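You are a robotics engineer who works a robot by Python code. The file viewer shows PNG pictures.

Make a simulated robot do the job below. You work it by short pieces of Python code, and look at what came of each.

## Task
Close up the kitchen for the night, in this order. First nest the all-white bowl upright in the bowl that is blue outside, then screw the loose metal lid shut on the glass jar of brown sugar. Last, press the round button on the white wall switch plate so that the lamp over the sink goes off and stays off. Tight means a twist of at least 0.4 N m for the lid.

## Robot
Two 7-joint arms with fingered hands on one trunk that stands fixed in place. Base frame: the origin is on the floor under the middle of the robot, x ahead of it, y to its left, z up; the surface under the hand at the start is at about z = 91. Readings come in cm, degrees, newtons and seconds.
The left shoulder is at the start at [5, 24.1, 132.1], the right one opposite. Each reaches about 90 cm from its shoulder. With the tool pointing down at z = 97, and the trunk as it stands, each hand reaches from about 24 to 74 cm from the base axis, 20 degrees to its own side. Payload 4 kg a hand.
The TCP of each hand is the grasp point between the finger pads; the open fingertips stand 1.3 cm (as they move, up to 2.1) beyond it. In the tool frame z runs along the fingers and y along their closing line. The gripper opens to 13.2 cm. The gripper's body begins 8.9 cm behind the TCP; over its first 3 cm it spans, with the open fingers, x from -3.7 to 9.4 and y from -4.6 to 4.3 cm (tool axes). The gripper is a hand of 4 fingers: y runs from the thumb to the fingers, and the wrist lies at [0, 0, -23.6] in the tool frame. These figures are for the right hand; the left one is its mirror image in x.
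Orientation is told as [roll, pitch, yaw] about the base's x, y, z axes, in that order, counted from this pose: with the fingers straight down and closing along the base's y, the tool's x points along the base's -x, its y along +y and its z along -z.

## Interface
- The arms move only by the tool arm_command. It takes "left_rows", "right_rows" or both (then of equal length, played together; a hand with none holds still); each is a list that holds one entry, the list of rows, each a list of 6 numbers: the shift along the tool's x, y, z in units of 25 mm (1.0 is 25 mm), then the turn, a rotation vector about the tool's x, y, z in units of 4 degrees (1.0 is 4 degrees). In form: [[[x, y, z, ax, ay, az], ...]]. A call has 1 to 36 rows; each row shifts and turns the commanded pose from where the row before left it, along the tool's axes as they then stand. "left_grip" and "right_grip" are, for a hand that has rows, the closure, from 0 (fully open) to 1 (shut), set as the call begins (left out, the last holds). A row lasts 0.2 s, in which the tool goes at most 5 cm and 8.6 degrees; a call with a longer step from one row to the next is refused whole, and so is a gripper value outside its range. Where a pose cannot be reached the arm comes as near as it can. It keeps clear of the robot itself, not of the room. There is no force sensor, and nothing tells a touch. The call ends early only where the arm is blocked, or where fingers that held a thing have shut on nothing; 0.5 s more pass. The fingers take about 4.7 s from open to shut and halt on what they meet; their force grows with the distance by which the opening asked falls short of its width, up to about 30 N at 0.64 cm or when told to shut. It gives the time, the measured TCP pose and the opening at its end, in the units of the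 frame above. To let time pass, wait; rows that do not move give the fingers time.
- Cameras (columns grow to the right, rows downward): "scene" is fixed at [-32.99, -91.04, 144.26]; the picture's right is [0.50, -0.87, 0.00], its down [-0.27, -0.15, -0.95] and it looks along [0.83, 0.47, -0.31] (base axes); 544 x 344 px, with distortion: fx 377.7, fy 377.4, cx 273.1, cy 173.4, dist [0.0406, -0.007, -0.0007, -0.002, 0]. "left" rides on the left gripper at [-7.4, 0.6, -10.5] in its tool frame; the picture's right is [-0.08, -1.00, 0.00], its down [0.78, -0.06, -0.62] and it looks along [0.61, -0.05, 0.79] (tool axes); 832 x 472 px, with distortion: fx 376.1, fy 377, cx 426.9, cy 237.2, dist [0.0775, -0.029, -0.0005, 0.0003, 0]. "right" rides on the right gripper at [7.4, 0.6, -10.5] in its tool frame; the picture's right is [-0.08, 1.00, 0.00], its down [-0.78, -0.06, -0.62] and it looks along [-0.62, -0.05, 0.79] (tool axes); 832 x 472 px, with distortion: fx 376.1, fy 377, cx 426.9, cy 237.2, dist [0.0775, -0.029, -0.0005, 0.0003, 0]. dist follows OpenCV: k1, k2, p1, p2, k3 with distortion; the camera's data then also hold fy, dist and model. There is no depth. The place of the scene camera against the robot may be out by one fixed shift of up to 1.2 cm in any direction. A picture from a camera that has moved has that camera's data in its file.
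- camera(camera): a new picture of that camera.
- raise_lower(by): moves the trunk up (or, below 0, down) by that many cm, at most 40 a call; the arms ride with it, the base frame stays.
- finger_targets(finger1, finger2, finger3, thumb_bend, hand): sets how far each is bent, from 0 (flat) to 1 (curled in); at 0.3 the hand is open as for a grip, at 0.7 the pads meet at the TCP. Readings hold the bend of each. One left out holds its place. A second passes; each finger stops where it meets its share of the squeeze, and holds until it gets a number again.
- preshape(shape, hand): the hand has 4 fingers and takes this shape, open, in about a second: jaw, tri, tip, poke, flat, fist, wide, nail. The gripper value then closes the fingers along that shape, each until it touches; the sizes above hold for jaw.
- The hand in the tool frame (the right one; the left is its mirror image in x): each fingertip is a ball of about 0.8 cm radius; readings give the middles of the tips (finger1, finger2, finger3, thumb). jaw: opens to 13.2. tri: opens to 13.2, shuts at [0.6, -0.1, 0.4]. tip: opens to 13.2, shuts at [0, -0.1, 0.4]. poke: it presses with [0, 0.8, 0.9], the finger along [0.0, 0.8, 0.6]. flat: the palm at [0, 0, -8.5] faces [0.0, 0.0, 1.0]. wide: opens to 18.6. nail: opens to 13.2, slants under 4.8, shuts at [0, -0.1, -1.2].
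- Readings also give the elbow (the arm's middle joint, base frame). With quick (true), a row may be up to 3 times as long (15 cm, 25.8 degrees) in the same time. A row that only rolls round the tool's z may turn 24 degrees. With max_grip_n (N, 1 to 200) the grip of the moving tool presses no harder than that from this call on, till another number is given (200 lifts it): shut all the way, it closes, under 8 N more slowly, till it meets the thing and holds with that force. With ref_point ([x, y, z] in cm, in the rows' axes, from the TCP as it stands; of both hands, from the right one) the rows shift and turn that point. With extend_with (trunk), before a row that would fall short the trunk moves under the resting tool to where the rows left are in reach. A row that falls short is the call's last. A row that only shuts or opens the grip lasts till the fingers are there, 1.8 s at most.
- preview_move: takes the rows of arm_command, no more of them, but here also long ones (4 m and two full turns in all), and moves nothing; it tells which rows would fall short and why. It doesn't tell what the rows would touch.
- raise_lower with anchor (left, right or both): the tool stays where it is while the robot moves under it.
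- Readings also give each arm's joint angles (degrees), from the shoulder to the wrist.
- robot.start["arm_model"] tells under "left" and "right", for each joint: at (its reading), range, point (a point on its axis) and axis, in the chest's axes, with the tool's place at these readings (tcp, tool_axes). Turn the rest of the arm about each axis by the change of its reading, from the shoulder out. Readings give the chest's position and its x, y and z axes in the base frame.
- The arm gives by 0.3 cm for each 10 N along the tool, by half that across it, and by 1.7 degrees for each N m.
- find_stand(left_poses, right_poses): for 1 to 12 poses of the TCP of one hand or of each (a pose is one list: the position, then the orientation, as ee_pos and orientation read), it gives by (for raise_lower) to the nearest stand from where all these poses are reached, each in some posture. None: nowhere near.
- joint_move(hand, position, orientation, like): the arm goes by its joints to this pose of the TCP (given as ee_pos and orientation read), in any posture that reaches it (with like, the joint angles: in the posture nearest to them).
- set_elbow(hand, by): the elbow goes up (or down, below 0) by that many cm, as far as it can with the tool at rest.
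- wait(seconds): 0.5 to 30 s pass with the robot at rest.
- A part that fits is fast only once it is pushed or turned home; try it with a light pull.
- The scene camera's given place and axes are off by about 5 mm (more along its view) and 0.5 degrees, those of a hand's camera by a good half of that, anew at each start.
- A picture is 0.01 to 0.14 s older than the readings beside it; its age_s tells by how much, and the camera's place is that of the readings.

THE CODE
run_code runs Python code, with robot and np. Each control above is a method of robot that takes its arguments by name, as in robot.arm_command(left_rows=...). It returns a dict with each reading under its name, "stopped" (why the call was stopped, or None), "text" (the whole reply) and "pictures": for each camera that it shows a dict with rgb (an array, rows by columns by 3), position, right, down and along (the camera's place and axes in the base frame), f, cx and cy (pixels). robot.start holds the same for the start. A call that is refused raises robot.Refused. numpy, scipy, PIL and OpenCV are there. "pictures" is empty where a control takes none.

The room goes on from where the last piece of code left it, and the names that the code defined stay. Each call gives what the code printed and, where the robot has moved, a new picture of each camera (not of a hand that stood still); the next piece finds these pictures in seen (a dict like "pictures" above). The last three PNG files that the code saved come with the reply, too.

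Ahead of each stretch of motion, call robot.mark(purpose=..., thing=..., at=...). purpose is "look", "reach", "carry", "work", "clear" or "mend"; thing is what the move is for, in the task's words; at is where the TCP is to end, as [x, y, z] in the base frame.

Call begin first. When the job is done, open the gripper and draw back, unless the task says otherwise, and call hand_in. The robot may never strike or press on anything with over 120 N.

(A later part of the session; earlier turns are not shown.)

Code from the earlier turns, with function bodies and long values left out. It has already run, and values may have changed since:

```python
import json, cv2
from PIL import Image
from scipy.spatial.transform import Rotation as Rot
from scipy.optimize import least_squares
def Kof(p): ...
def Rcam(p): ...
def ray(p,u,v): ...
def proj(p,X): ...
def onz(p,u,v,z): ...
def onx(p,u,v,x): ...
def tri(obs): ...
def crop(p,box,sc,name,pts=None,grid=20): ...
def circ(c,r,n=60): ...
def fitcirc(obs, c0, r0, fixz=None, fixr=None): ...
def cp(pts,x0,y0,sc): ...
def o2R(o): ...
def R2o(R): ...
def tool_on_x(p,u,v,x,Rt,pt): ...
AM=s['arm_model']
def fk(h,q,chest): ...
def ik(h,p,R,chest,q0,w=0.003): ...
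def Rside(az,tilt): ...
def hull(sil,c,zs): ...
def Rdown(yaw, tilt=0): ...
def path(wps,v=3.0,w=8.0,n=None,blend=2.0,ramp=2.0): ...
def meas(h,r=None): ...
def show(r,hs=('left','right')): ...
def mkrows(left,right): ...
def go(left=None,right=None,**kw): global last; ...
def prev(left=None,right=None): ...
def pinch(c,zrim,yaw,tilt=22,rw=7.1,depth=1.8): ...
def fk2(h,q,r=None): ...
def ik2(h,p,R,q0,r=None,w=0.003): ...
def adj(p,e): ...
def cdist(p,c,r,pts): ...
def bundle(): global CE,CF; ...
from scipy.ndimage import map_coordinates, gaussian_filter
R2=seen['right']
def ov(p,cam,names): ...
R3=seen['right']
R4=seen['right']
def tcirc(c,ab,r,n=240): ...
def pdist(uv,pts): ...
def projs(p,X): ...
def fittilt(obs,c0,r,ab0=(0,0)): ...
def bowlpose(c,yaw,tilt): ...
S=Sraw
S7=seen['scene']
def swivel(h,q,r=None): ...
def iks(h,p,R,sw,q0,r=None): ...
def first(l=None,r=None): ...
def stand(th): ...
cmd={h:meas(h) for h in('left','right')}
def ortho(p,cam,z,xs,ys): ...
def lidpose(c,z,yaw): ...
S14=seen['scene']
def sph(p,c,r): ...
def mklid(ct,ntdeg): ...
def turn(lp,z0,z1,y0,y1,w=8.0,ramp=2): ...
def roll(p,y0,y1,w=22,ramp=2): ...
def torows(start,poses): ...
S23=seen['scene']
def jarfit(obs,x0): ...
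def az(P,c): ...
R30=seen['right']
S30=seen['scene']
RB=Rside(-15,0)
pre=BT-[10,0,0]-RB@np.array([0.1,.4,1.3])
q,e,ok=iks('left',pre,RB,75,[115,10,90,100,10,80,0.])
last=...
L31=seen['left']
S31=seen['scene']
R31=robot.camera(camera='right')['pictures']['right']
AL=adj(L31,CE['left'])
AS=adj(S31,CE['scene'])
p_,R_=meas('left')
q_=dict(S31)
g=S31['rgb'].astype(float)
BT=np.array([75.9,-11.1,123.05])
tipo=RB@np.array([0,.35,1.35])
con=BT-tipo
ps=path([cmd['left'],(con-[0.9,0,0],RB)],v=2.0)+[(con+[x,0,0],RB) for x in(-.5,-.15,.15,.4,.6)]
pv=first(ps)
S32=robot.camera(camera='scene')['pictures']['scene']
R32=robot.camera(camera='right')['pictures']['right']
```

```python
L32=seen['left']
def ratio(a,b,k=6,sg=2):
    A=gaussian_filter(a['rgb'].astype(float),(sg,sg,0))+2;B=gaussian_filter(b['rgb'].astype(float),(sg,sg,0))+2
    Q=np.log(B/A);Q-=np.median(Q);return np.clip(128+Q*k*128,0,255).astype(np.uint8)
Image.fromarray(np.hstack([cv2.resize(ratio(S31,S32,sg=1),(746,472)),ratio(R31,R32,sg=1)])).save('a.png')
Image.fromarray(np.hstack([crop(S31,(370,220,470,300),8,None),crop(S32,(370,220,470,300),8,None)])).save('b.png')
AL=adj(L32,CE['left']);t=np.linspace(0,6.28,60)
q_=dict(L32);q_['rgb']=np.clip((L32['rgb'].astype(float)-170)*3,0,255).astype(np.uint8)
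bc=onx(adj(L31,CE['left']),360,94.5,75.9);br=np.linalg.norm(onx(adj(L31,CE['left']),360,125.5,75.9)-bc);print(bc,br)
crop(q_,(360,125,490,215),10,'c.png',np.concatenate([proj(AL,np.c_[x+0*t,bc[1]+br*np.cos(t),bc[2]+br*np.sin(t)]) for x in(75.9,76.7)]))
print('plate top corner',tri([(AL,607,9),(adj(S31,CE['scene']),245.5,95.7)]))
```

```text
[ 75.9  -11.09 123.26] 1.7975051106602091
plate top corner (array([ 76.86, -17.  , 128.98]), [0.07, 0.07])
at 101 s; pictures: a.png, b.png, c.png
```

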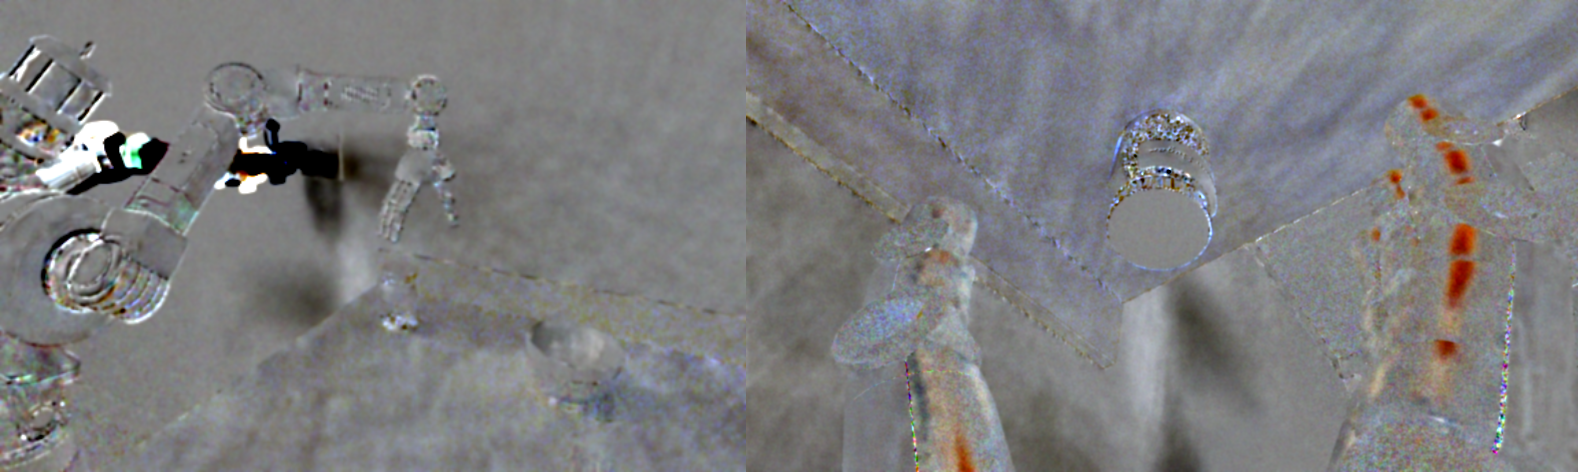

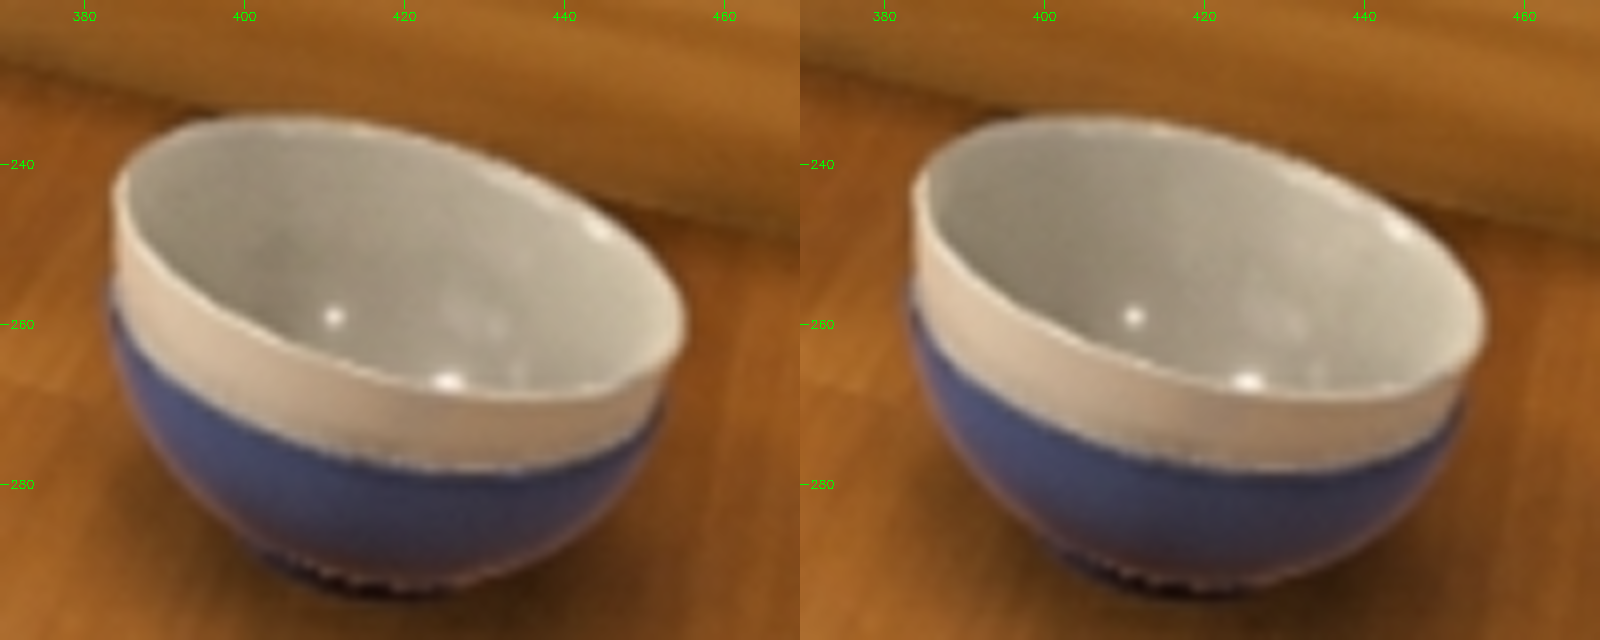

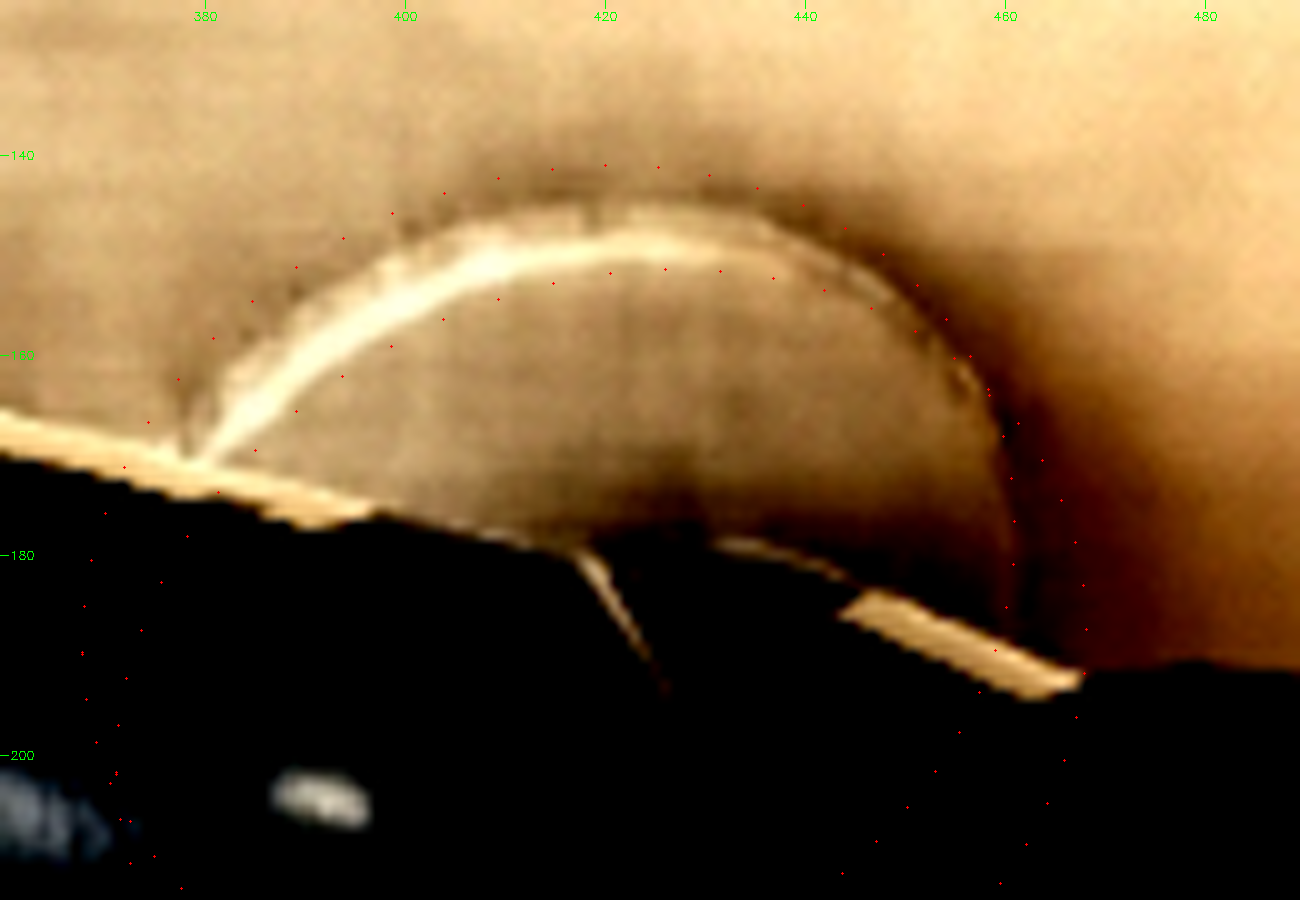

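```python
Image.fromarray(np.hstack([crop(R31,(590,80,832,400),3,None,grid=0),crop(R32,(590,80,832,400),3,None,grid=0)])).save('a.png')
Image.fromarray(np.vstack([np.hstack([cv2.resize(ratio(a,b,k=10,sg=2),(746,472)),ratio(c,d,k=10,sg=2)]) for a,b,c,d in((S30,S31,R30,R31),(S31,S32,R31,R32))])).save('b.png')
```

```text
at 101 s; pictures: a.png, b.png
```

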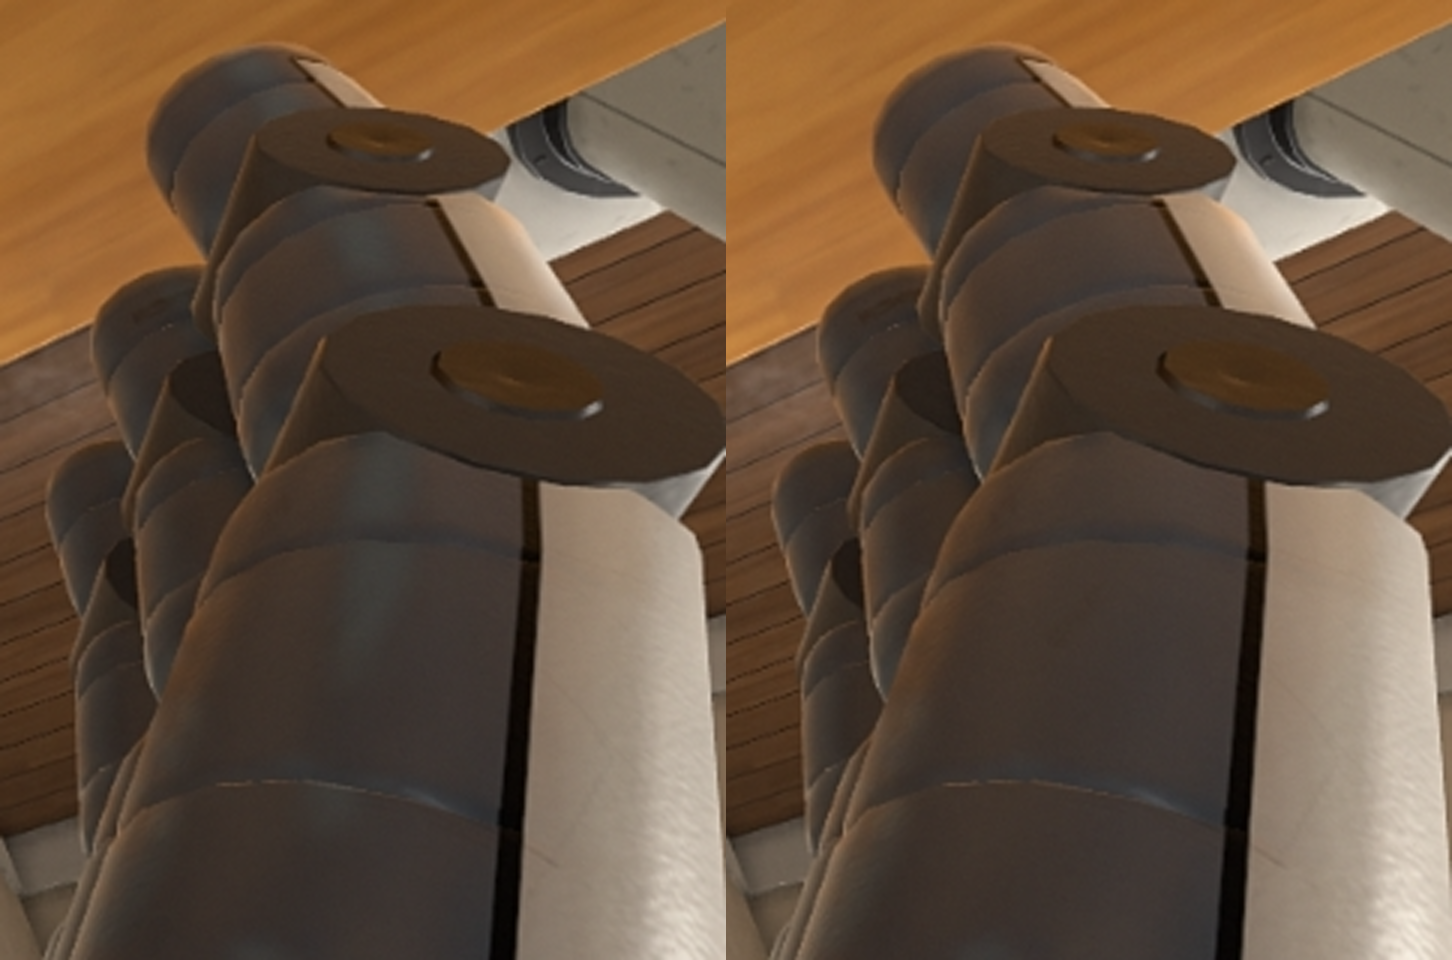

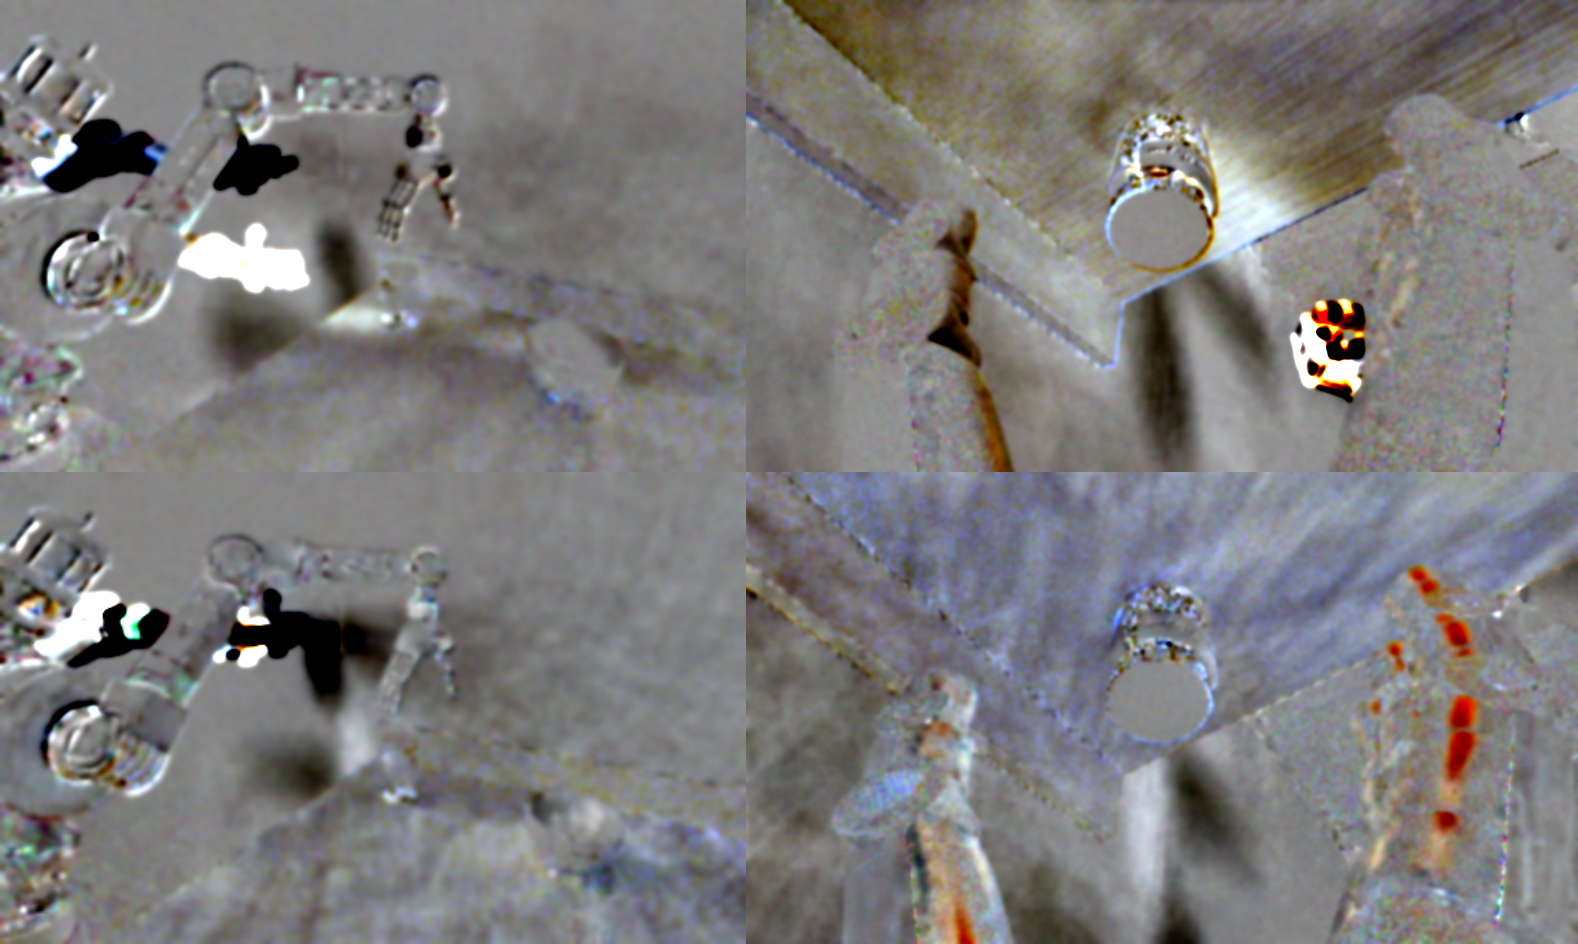

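```python
r=go(left=[(con+[x,0,0],RB) for x in(.75,.92)])
S33=robot.camera(camera='scene')['pictures']['scene'];R33=robot.camera(camera='right')['pictures']['right'];L33=robot.camera(camera='left')['pictures']['left']
Image.fromarray(np.vstack([np.hstack([cv2.resize(ratio(a,b,k=10,sg=2),(746,472)),ratio(c,d,k=10,sg=2)]) for a,b,c,d in((S32,S33,R32,R33),(S31,S33,R31,R33))])).save('b.png')
AL=adj(L33,CE['left']);q_=dict(L33);q_['rgb']=np.clip((L33['rgb'].astype(float)-170)*3,0,255).astype(np.uint8)
crop(q_,(360,125,490,215),10,'c.png',np.concatenate([proj(AL,np.c_[x+0*t,bc[1]+br*np.cos(t),bc[2]+br*np.sin(t)]) for x in(75.9,76.7)]))
Image.fromarray(np.hstack([crop(R2,(700,232,832,472),4,None),crop(R3,(700,232,832,472),4,None),crop(R4,(700,232,832,472),4,None)])).save('a.png')
print(onz(R2,822,392,91),ray(R2,822,392)[1])
```

```text
t 101.8 stopped None chest [7.61, -0.04, 114.92]
left [ 75.16 -11.14 123.14] [-113.6, -89.9, 98.2] w 0.0 err [-0.27 -0.05  0.09] [-0.1  -0.01 -0.4 ] 
   q [117.1, 7.3, 83.1, 86.5, 14.9, 62.4, 4.2] elbow [42.89, 25.49, 124.12] 
   tips [[-2.34, 1.07, -3.34], [0.04, 1.1, -3.29], [2.31, 1.17, -3.27], [0.0, 0.02, 0.37]] [0.81, 0.8, 0.8, 0.34]
[-163.55  -11.66   91.  ] [-0.97  0.23 -0.11]
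at 102 s; pictures: scene, b.png, c.png, a.png
```

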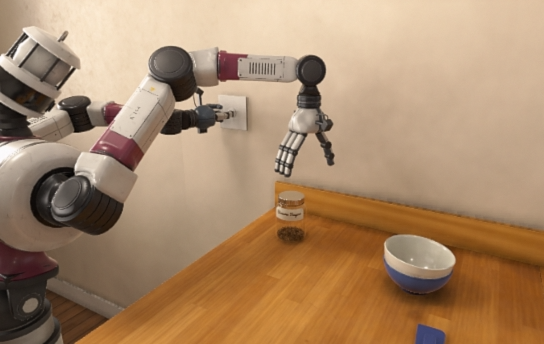

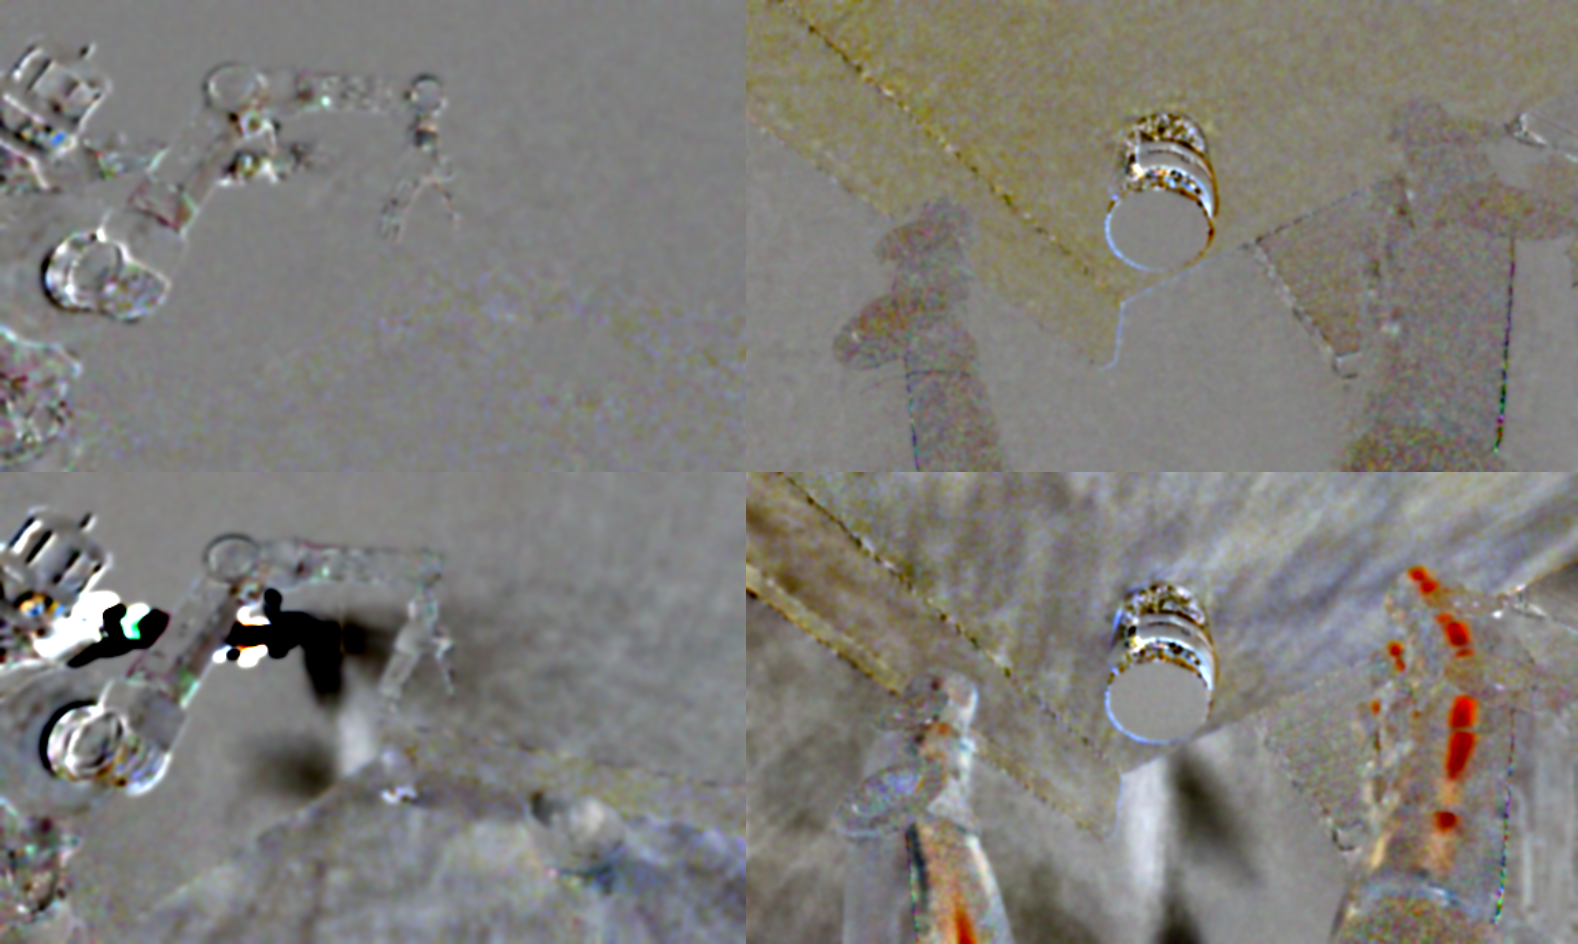

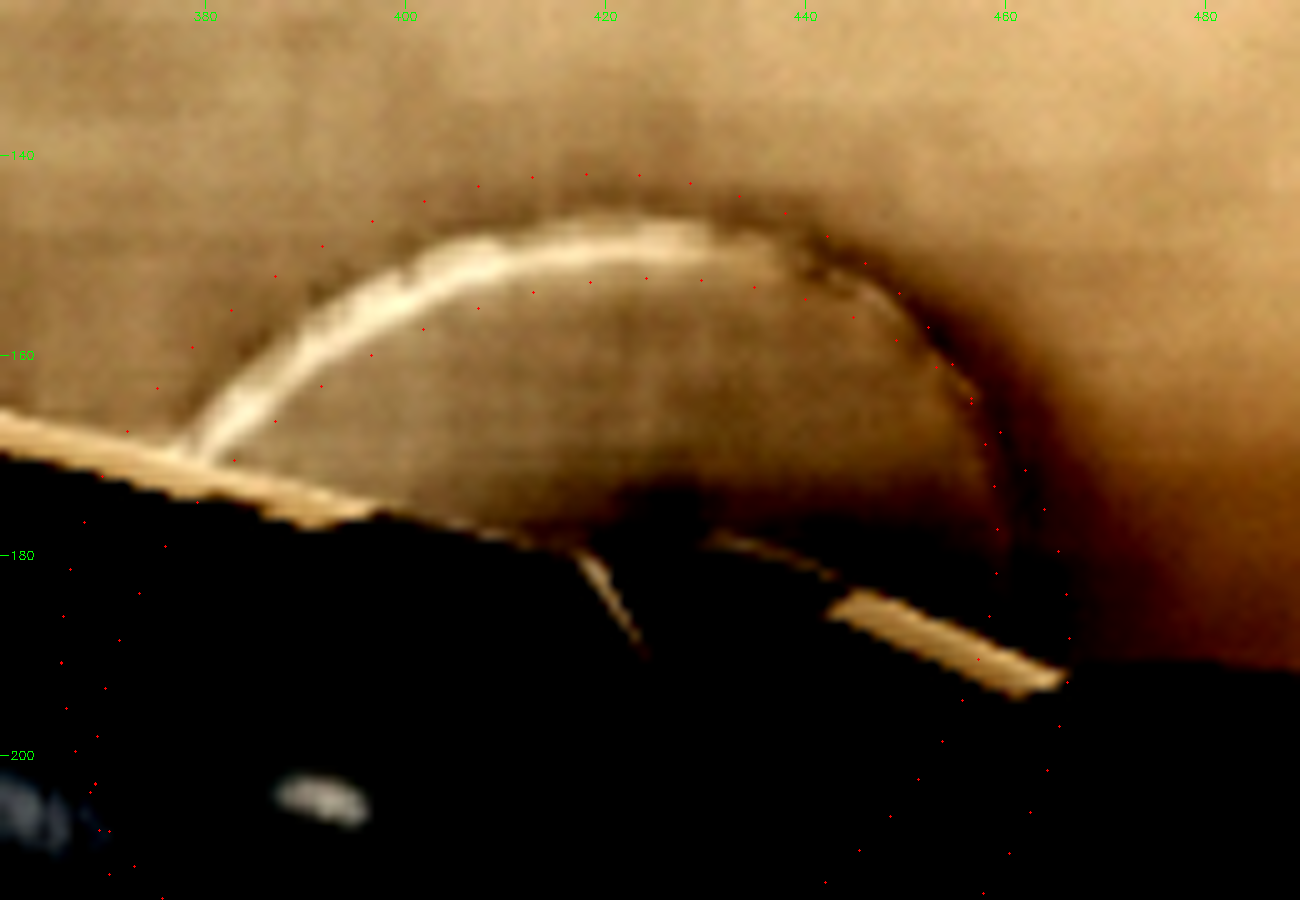

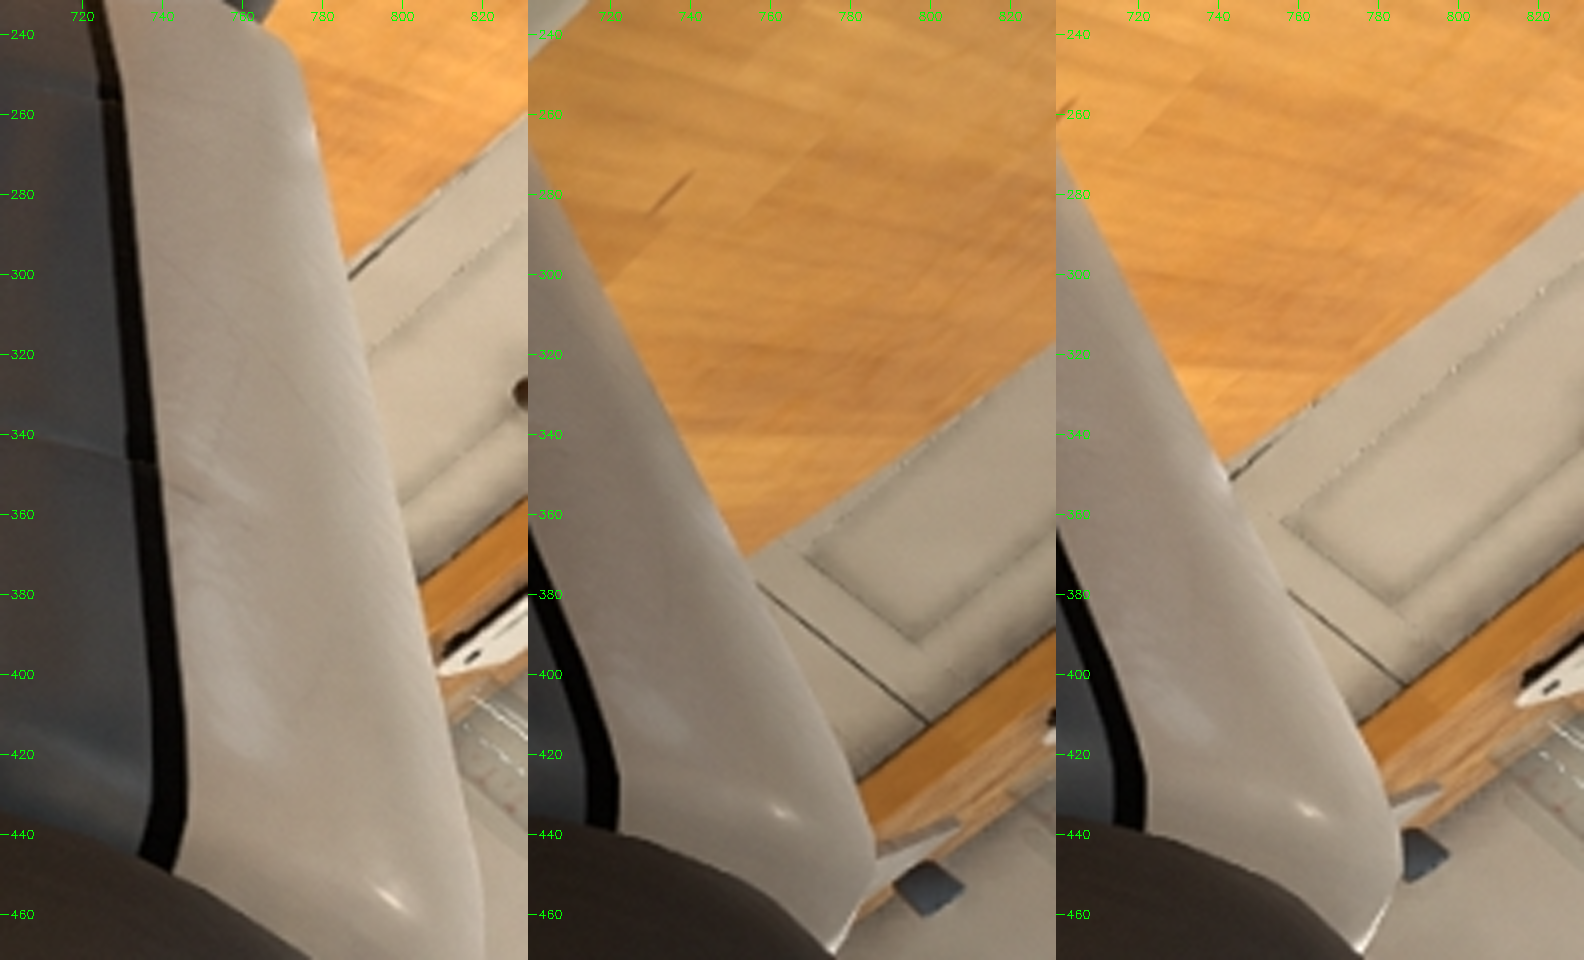

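```python
back=np.array([60,-10,121.]);RBk=Rside(-28,0)
ps=path([cmd['left'],(con-[4,0,0],RB),(back,RBk)],v=2.2)
pv=first(ps);print(pv)
robot.mark(purpose='clear',thing='round button on the white wall switch plate',at=[float(x) for x in back])
if 'every row is in reach' in pv:
    r=go(left=ps)
    last=robot.preshape(shape='jaw',hand='left');show(last,['left'])
S34=robot.camera(camera='scene')['pictures']['scene'];R34=robot.camera(camera='right')['pictures']['right']
Image.fromarray(np.vstack([np.hstack([cv2.resize(ratio(a,b,k=10,sg=2),(746,472)),ratio(c,d,k=10,sg=2)]) for a,b,c,d in((S33,S34,R33,R34),(S31,S34,R31,R34))])).save('b.png')
seq=[S,S7,S14,S23,S30,S31,S34]
ims=[ratio(a,b,k=10,sg=2) for a,b in zip(seq,seq[1:])]
Image.fromarray(np.vstack([np.hstack(ims[:3]),np.hstack(ims[3:])])).save('c.png')
```

```text
every row is in reach
left 
t 104.3 stopped None chest [7.74, 0.08, 114.78]
left [ 59.95  -9.94 121.16] [146.0, -89.9, -173.8] w 0.0 err [-0.05  0.06  0.16] [ 0.01 -0.1   0.2 ] 
   q [119.2, 19.3, 84.2, 121.1, 12.6, 72.3, 8.9] elbow [41.33, 32.46, 124.98] 
   tips [[-2.34, 1.07, -3.34], [0.04, 1.1, -3.29], [2.31, 1.17, -3.27], [-0.05, -0.01, 0.42]] [0.81, 0.8, 0.8, 0.34]
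t 105.2 stopped None chest [7.73, 0.08, 114.78]
left [ 59.93  -9.97 121.17] [141.8, -89.9, -169.6] w 12.98 err [-0.07  0.03  0.17] [ 0.02 -0.1   0.2 ] 
   q [119.3, 19.2, 84.2, 121.1, 12.7, 72.3, 8.9] elbow [41.44, 32.68, 124.77] 
   tips [[-2.31, 6.93, 0.65], [0.08, 6.85, 0.58], [2.33, 6.98, 0.61], [-0.03, -7.13, 0.59]] [0.33, 0.33, 0.32, 0.3]
at 105 s; pictures: scene, left, b.png, c.png
```

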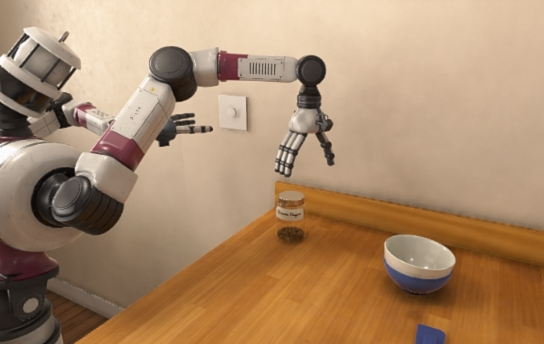

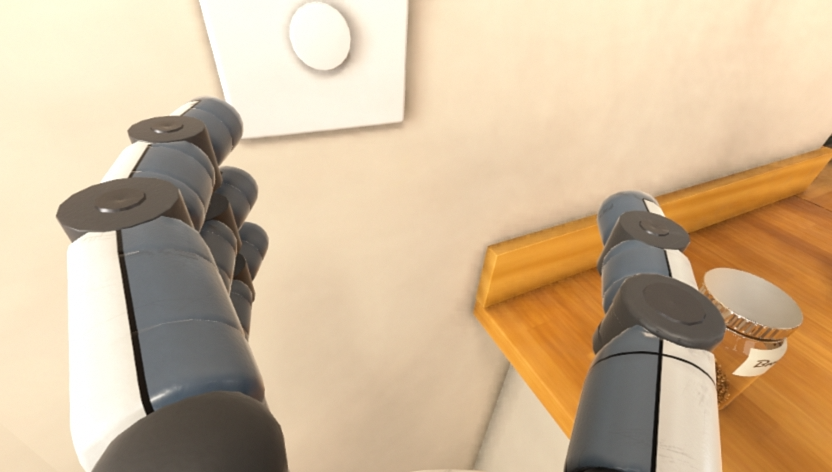

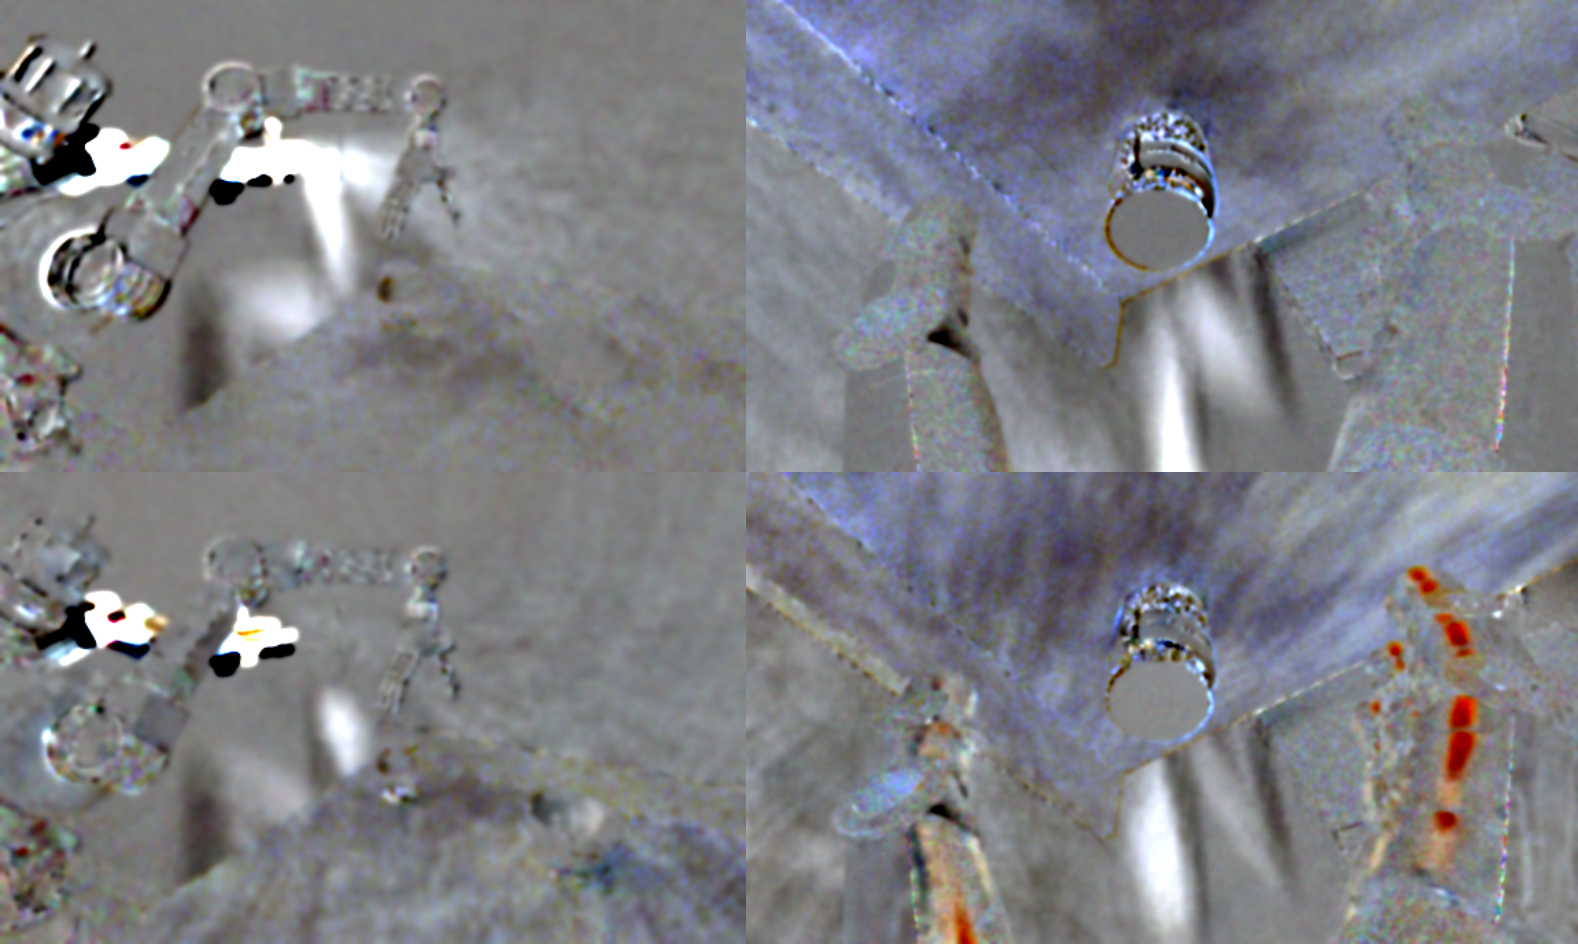

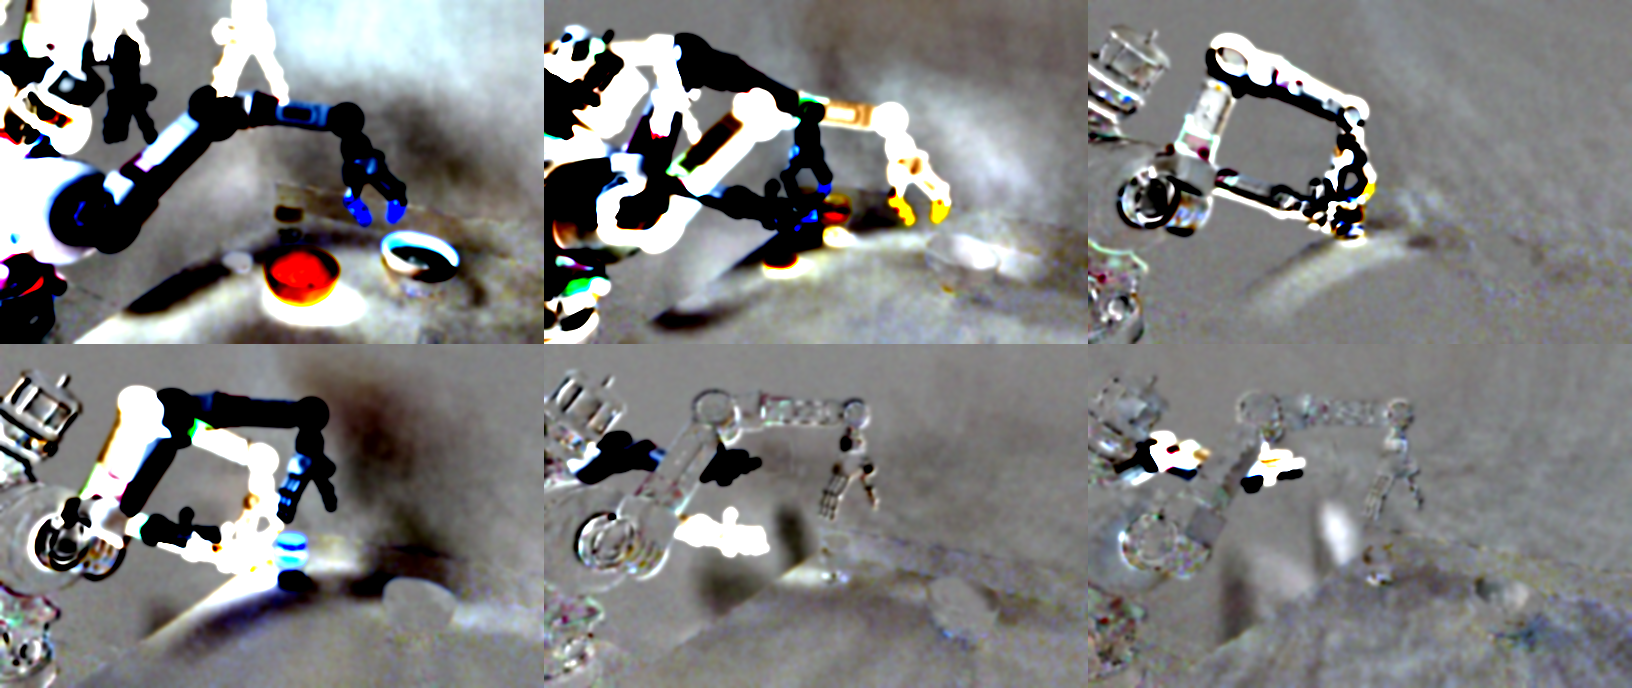

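```python
from scipy.optimize import minimize
T=np.array([-170,-45,170.]);q0=np.array(last['right_joint angles']);rg=np.array(AM['right']['range'])
Cc=np.array([[-.08,1,0],[-.78,-.06,-.62],[-.62,-.05,.79]])
def view(q):
    p,R,P=fk2('right',q);c=p+R@[7.4,.6,-10.5];d=Cc@(R.T@(T-c));return d/np.linalg.norm(d),p,R,P,c
sols=[]
for u,v in((440,130),(520,130),(440,240),(440,350)):
    dd=np.array([(u-427)/376,(v-237)/377,1]);dd/=np.linalg.norm(dd)
    for seed in (q0,q0+[0,10,0,20,40,0,-60],q0+[0,20,0,20,20,20,-110]):
        def res(q):
            d,p,R,P,c=view(q)
            return np.r_[300*(d-dd),(q-q0)*[1.5,1.5,1.2,1.2,.6,.6,.35]*.1,max(0,114-p[2]),max(0,p[0]-55),max(0,p[1]+52),max(0,c[1]+50),max(0,P[5][0]-58)]
        f=least_squares(res,np.clip(seed,rg[:,0]+13,rg[:,1]-13),bounds=(rg[:,0]+12,rg[:,1]-12))
        d,p,R,P,c=view(f.x);sols.append((f.cost,(u,v),f.x,p,R,P[5],c))
sols.sort(key=lambda s:s[0])
for s_ in sols[:7]: print(round(s_[0],1),s_[1],np.round(s_[2]),s_[3],R2o(s_[4]),s_[5],s_[6],np.degrees(Rot.from_matrix(s_[4]@cmd['right'][1].T).magnitude()))
ps=path([cmd['right'],(sols[0][3],sols[0][4])]);print(len(ps),first(None,ps))
```

```text
32.4 (440, 350) [ 112.    1.  -96.   64. -152.  100. -160.] [ 40.81 -60.88 113.49] [ 29.4  -46.3  161.02] [ 58.66 -54.75 127.72] [ 53.61 -60.39 114.66] 121.50340140632079
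32.4 (440, 350) [ 112.    1.  -96.   64. -152.  100. -160.] [ 40.81 -60.88 113.49] [ 29.4  -46.3  161.02] [ 58.66 -54.75 127.72] [ 53.61 -60.39 114.66] 121.50334174032639
32.4 (440, 350) [ 112.    1.  -96.   64. -152.  100. -160.] [ 40.81 -60.88 113.49] [ 29.4  -46.3  161.02] [ 58.66 -54.75 127.72] [ 53.61 -60.39 114.66] 121.50343031080767
54.1 (440, 240) [  98.    9. -108.   59. -152.  102. -160.] [ 36.47 -65.24 113.64] [ 57.5  -54.21 132.32] [ 58.13 -59.43 121.07] [ 49.05 -66.39 111.23] 119.89521080159157
54.1 (440, 240) [  98.    9. -108.   59. -152.  102. -160.] [ 36.47 -65.24 113.64] [ 57.5  -54.21 132.32] [ 58.13 -59.43 121.07] [ 49.05 -66.39 111.23] 119.89521098055103
54.1 (440, 240) [  98.    9. -108.   59. -152.  102. -160.] [ 36.47 -65.24 113.64] [ 57.5  -54.21 132.32] [ 58.13 -59.43 121.07] [ 49.05 -66.39 111.23] 119.89521440112723
68.9 (520, 130) [  87.   18. -113.   65. -152.  100. -138.] [ 27.76 -68.46 113.86] [ 82.14 -30.79  99.89] [ 51.11 -66.06 116.64] [ 39.2  -73.98 111.82] 102.81504766591571
18 every row is in reach
right
at 105 s; pictures: scene
```

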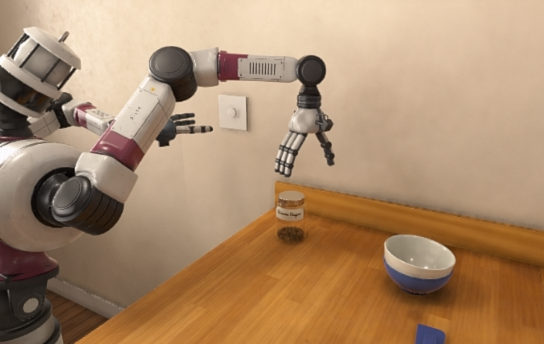

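```python
pe=sols[0][3]+[-1,0,3];ps=path([cmd['right'],(pe,sols[0][4])]);pv=first(None,ps);print(pv)
H=np.array([[3.3,8.2,1.3],[-3.3,8.2,1.3],[0,-8.5,1.3],[9.4,0,-9],[9.4,0,-14]])
print(min((p+H@R.T)[:,2].min() for p,R in ps),max((p+H@R.T)[:,0].max() for p,R in ps))
robot.mark(purpose='look',thing='lamp over the sink',at=[float(x) for x in pe])
if 'every row is in reach' in pv: r=go(right=ps)
R35=robot.camera(camera='right')['pictures']['right']
Image.fromarray(R35['rgb'][::-1,::-1]).resize((1664,944),Image.LANCZOS).save('a.png')
```

```text
right hand would fall short: row 10, 11 (row 10: joint 5, 6 at its end (1 is at the shoulder); short by 0.3 cm and 3.0 degrees; another posture of the arm reaches the last pose; with extend_with the robot looks for a place from which the rows are in reach)
right 
111.48041276914603 59.27030729695109
at 105 s; pictures: scene, a.png
```

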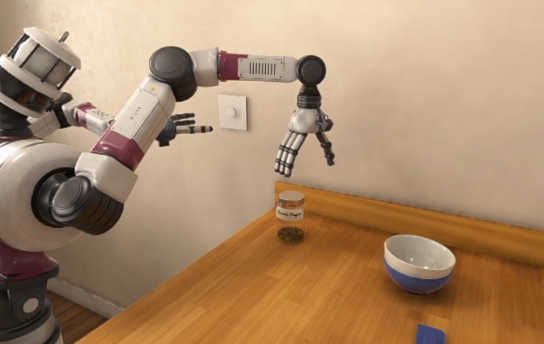

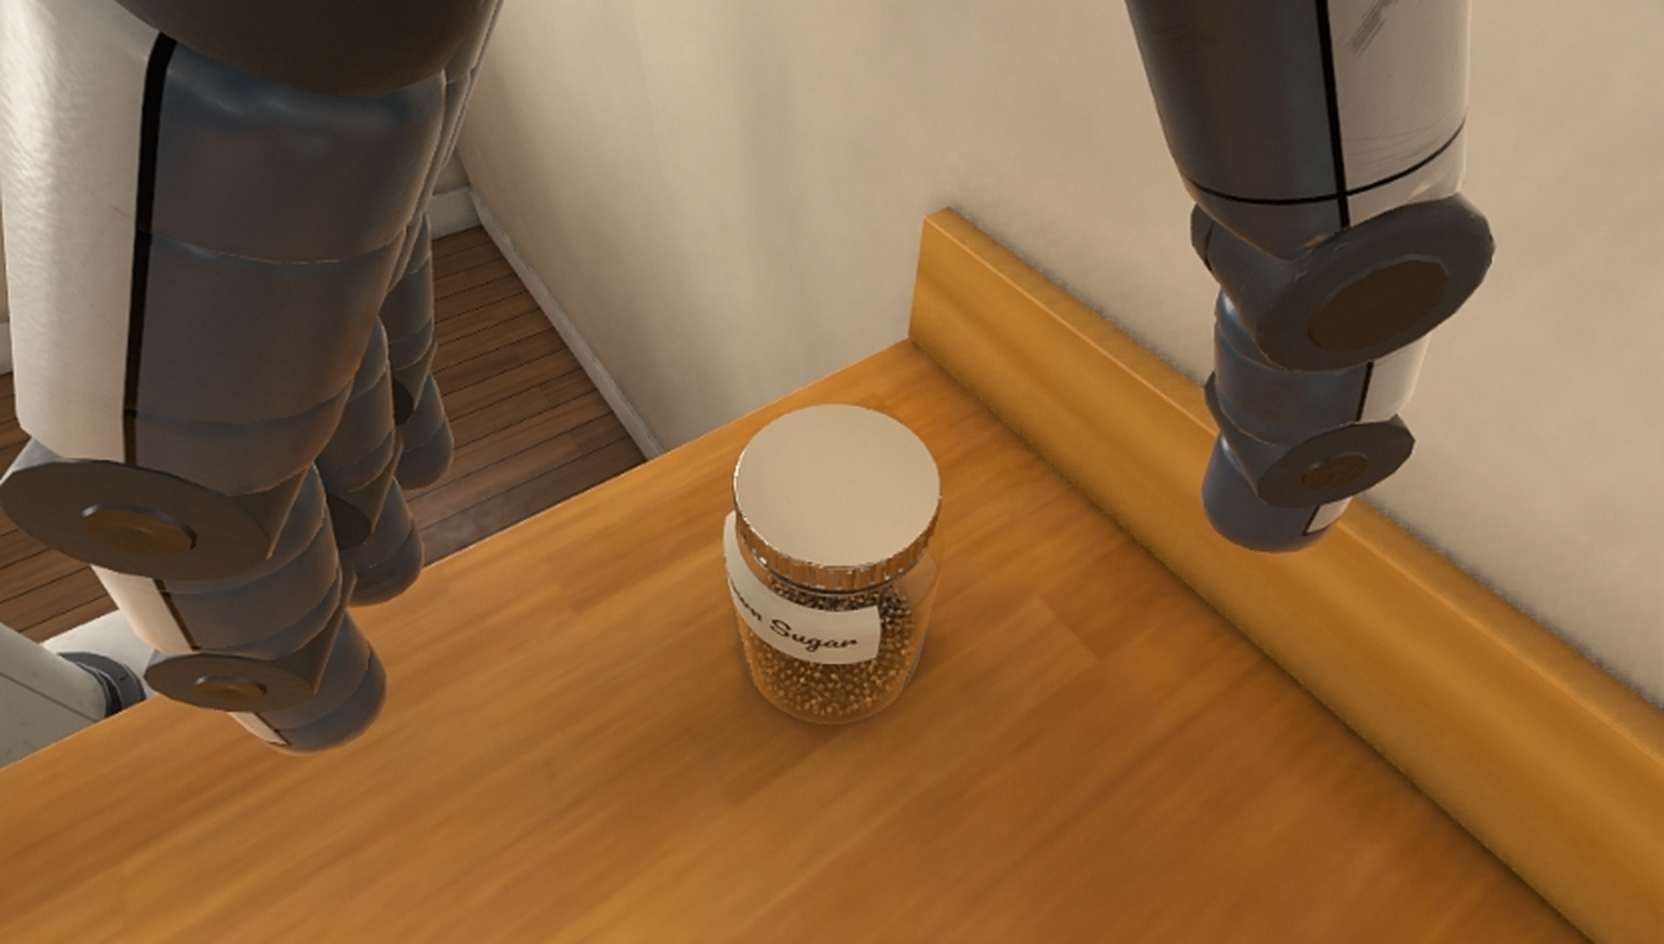

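```python
pe=sols[0][3];ps=path([cmd['right'],(pe,sols[0][4])]);pv=first(None,ps);print(pv)
zmin=min((p+H@R.T)[:,2].min() for p,R in ps);print(zmin)
robot.mark(purpose='look',thing='lamp over the sink',at=[float(x) for x in pe])
if 'every row is in reach' in pv and zmin>108: r=go(right=ps)
R35=robot.camera(camera='right')['pictures']['right']
Image.fromarray(R35['rgb'][::-1,::-1]).resize((1664,944),Image.LANCZOS).save('a.png')
```

```text
every row is in reach
right 
109.38885241665336
t 109.3 stopped None chest [7.83, -0.03, 114.86]
right [ 41.   -61.14 113.48] [29.1, -46.4, 161.1] w 13.04 err [ 0.19 -0.26 -0.01] [ 0.23  0.02 -0.14] 
   q [117.4, 1.5, -86.9, 62.5, -159.8, 98.5, -154.6] elbow [42.51, -28.02, 124.35] 
   tips [[2.3, 7.38, 0.45], [0.02, 7.4, 0.47], [-2.32, 7.35, 0.52], [-0.08, -7.67, 0.32]] [0.3, 0.3, 0.3, 0.31]
at 109 s; pictures: scene, right, a.png
```

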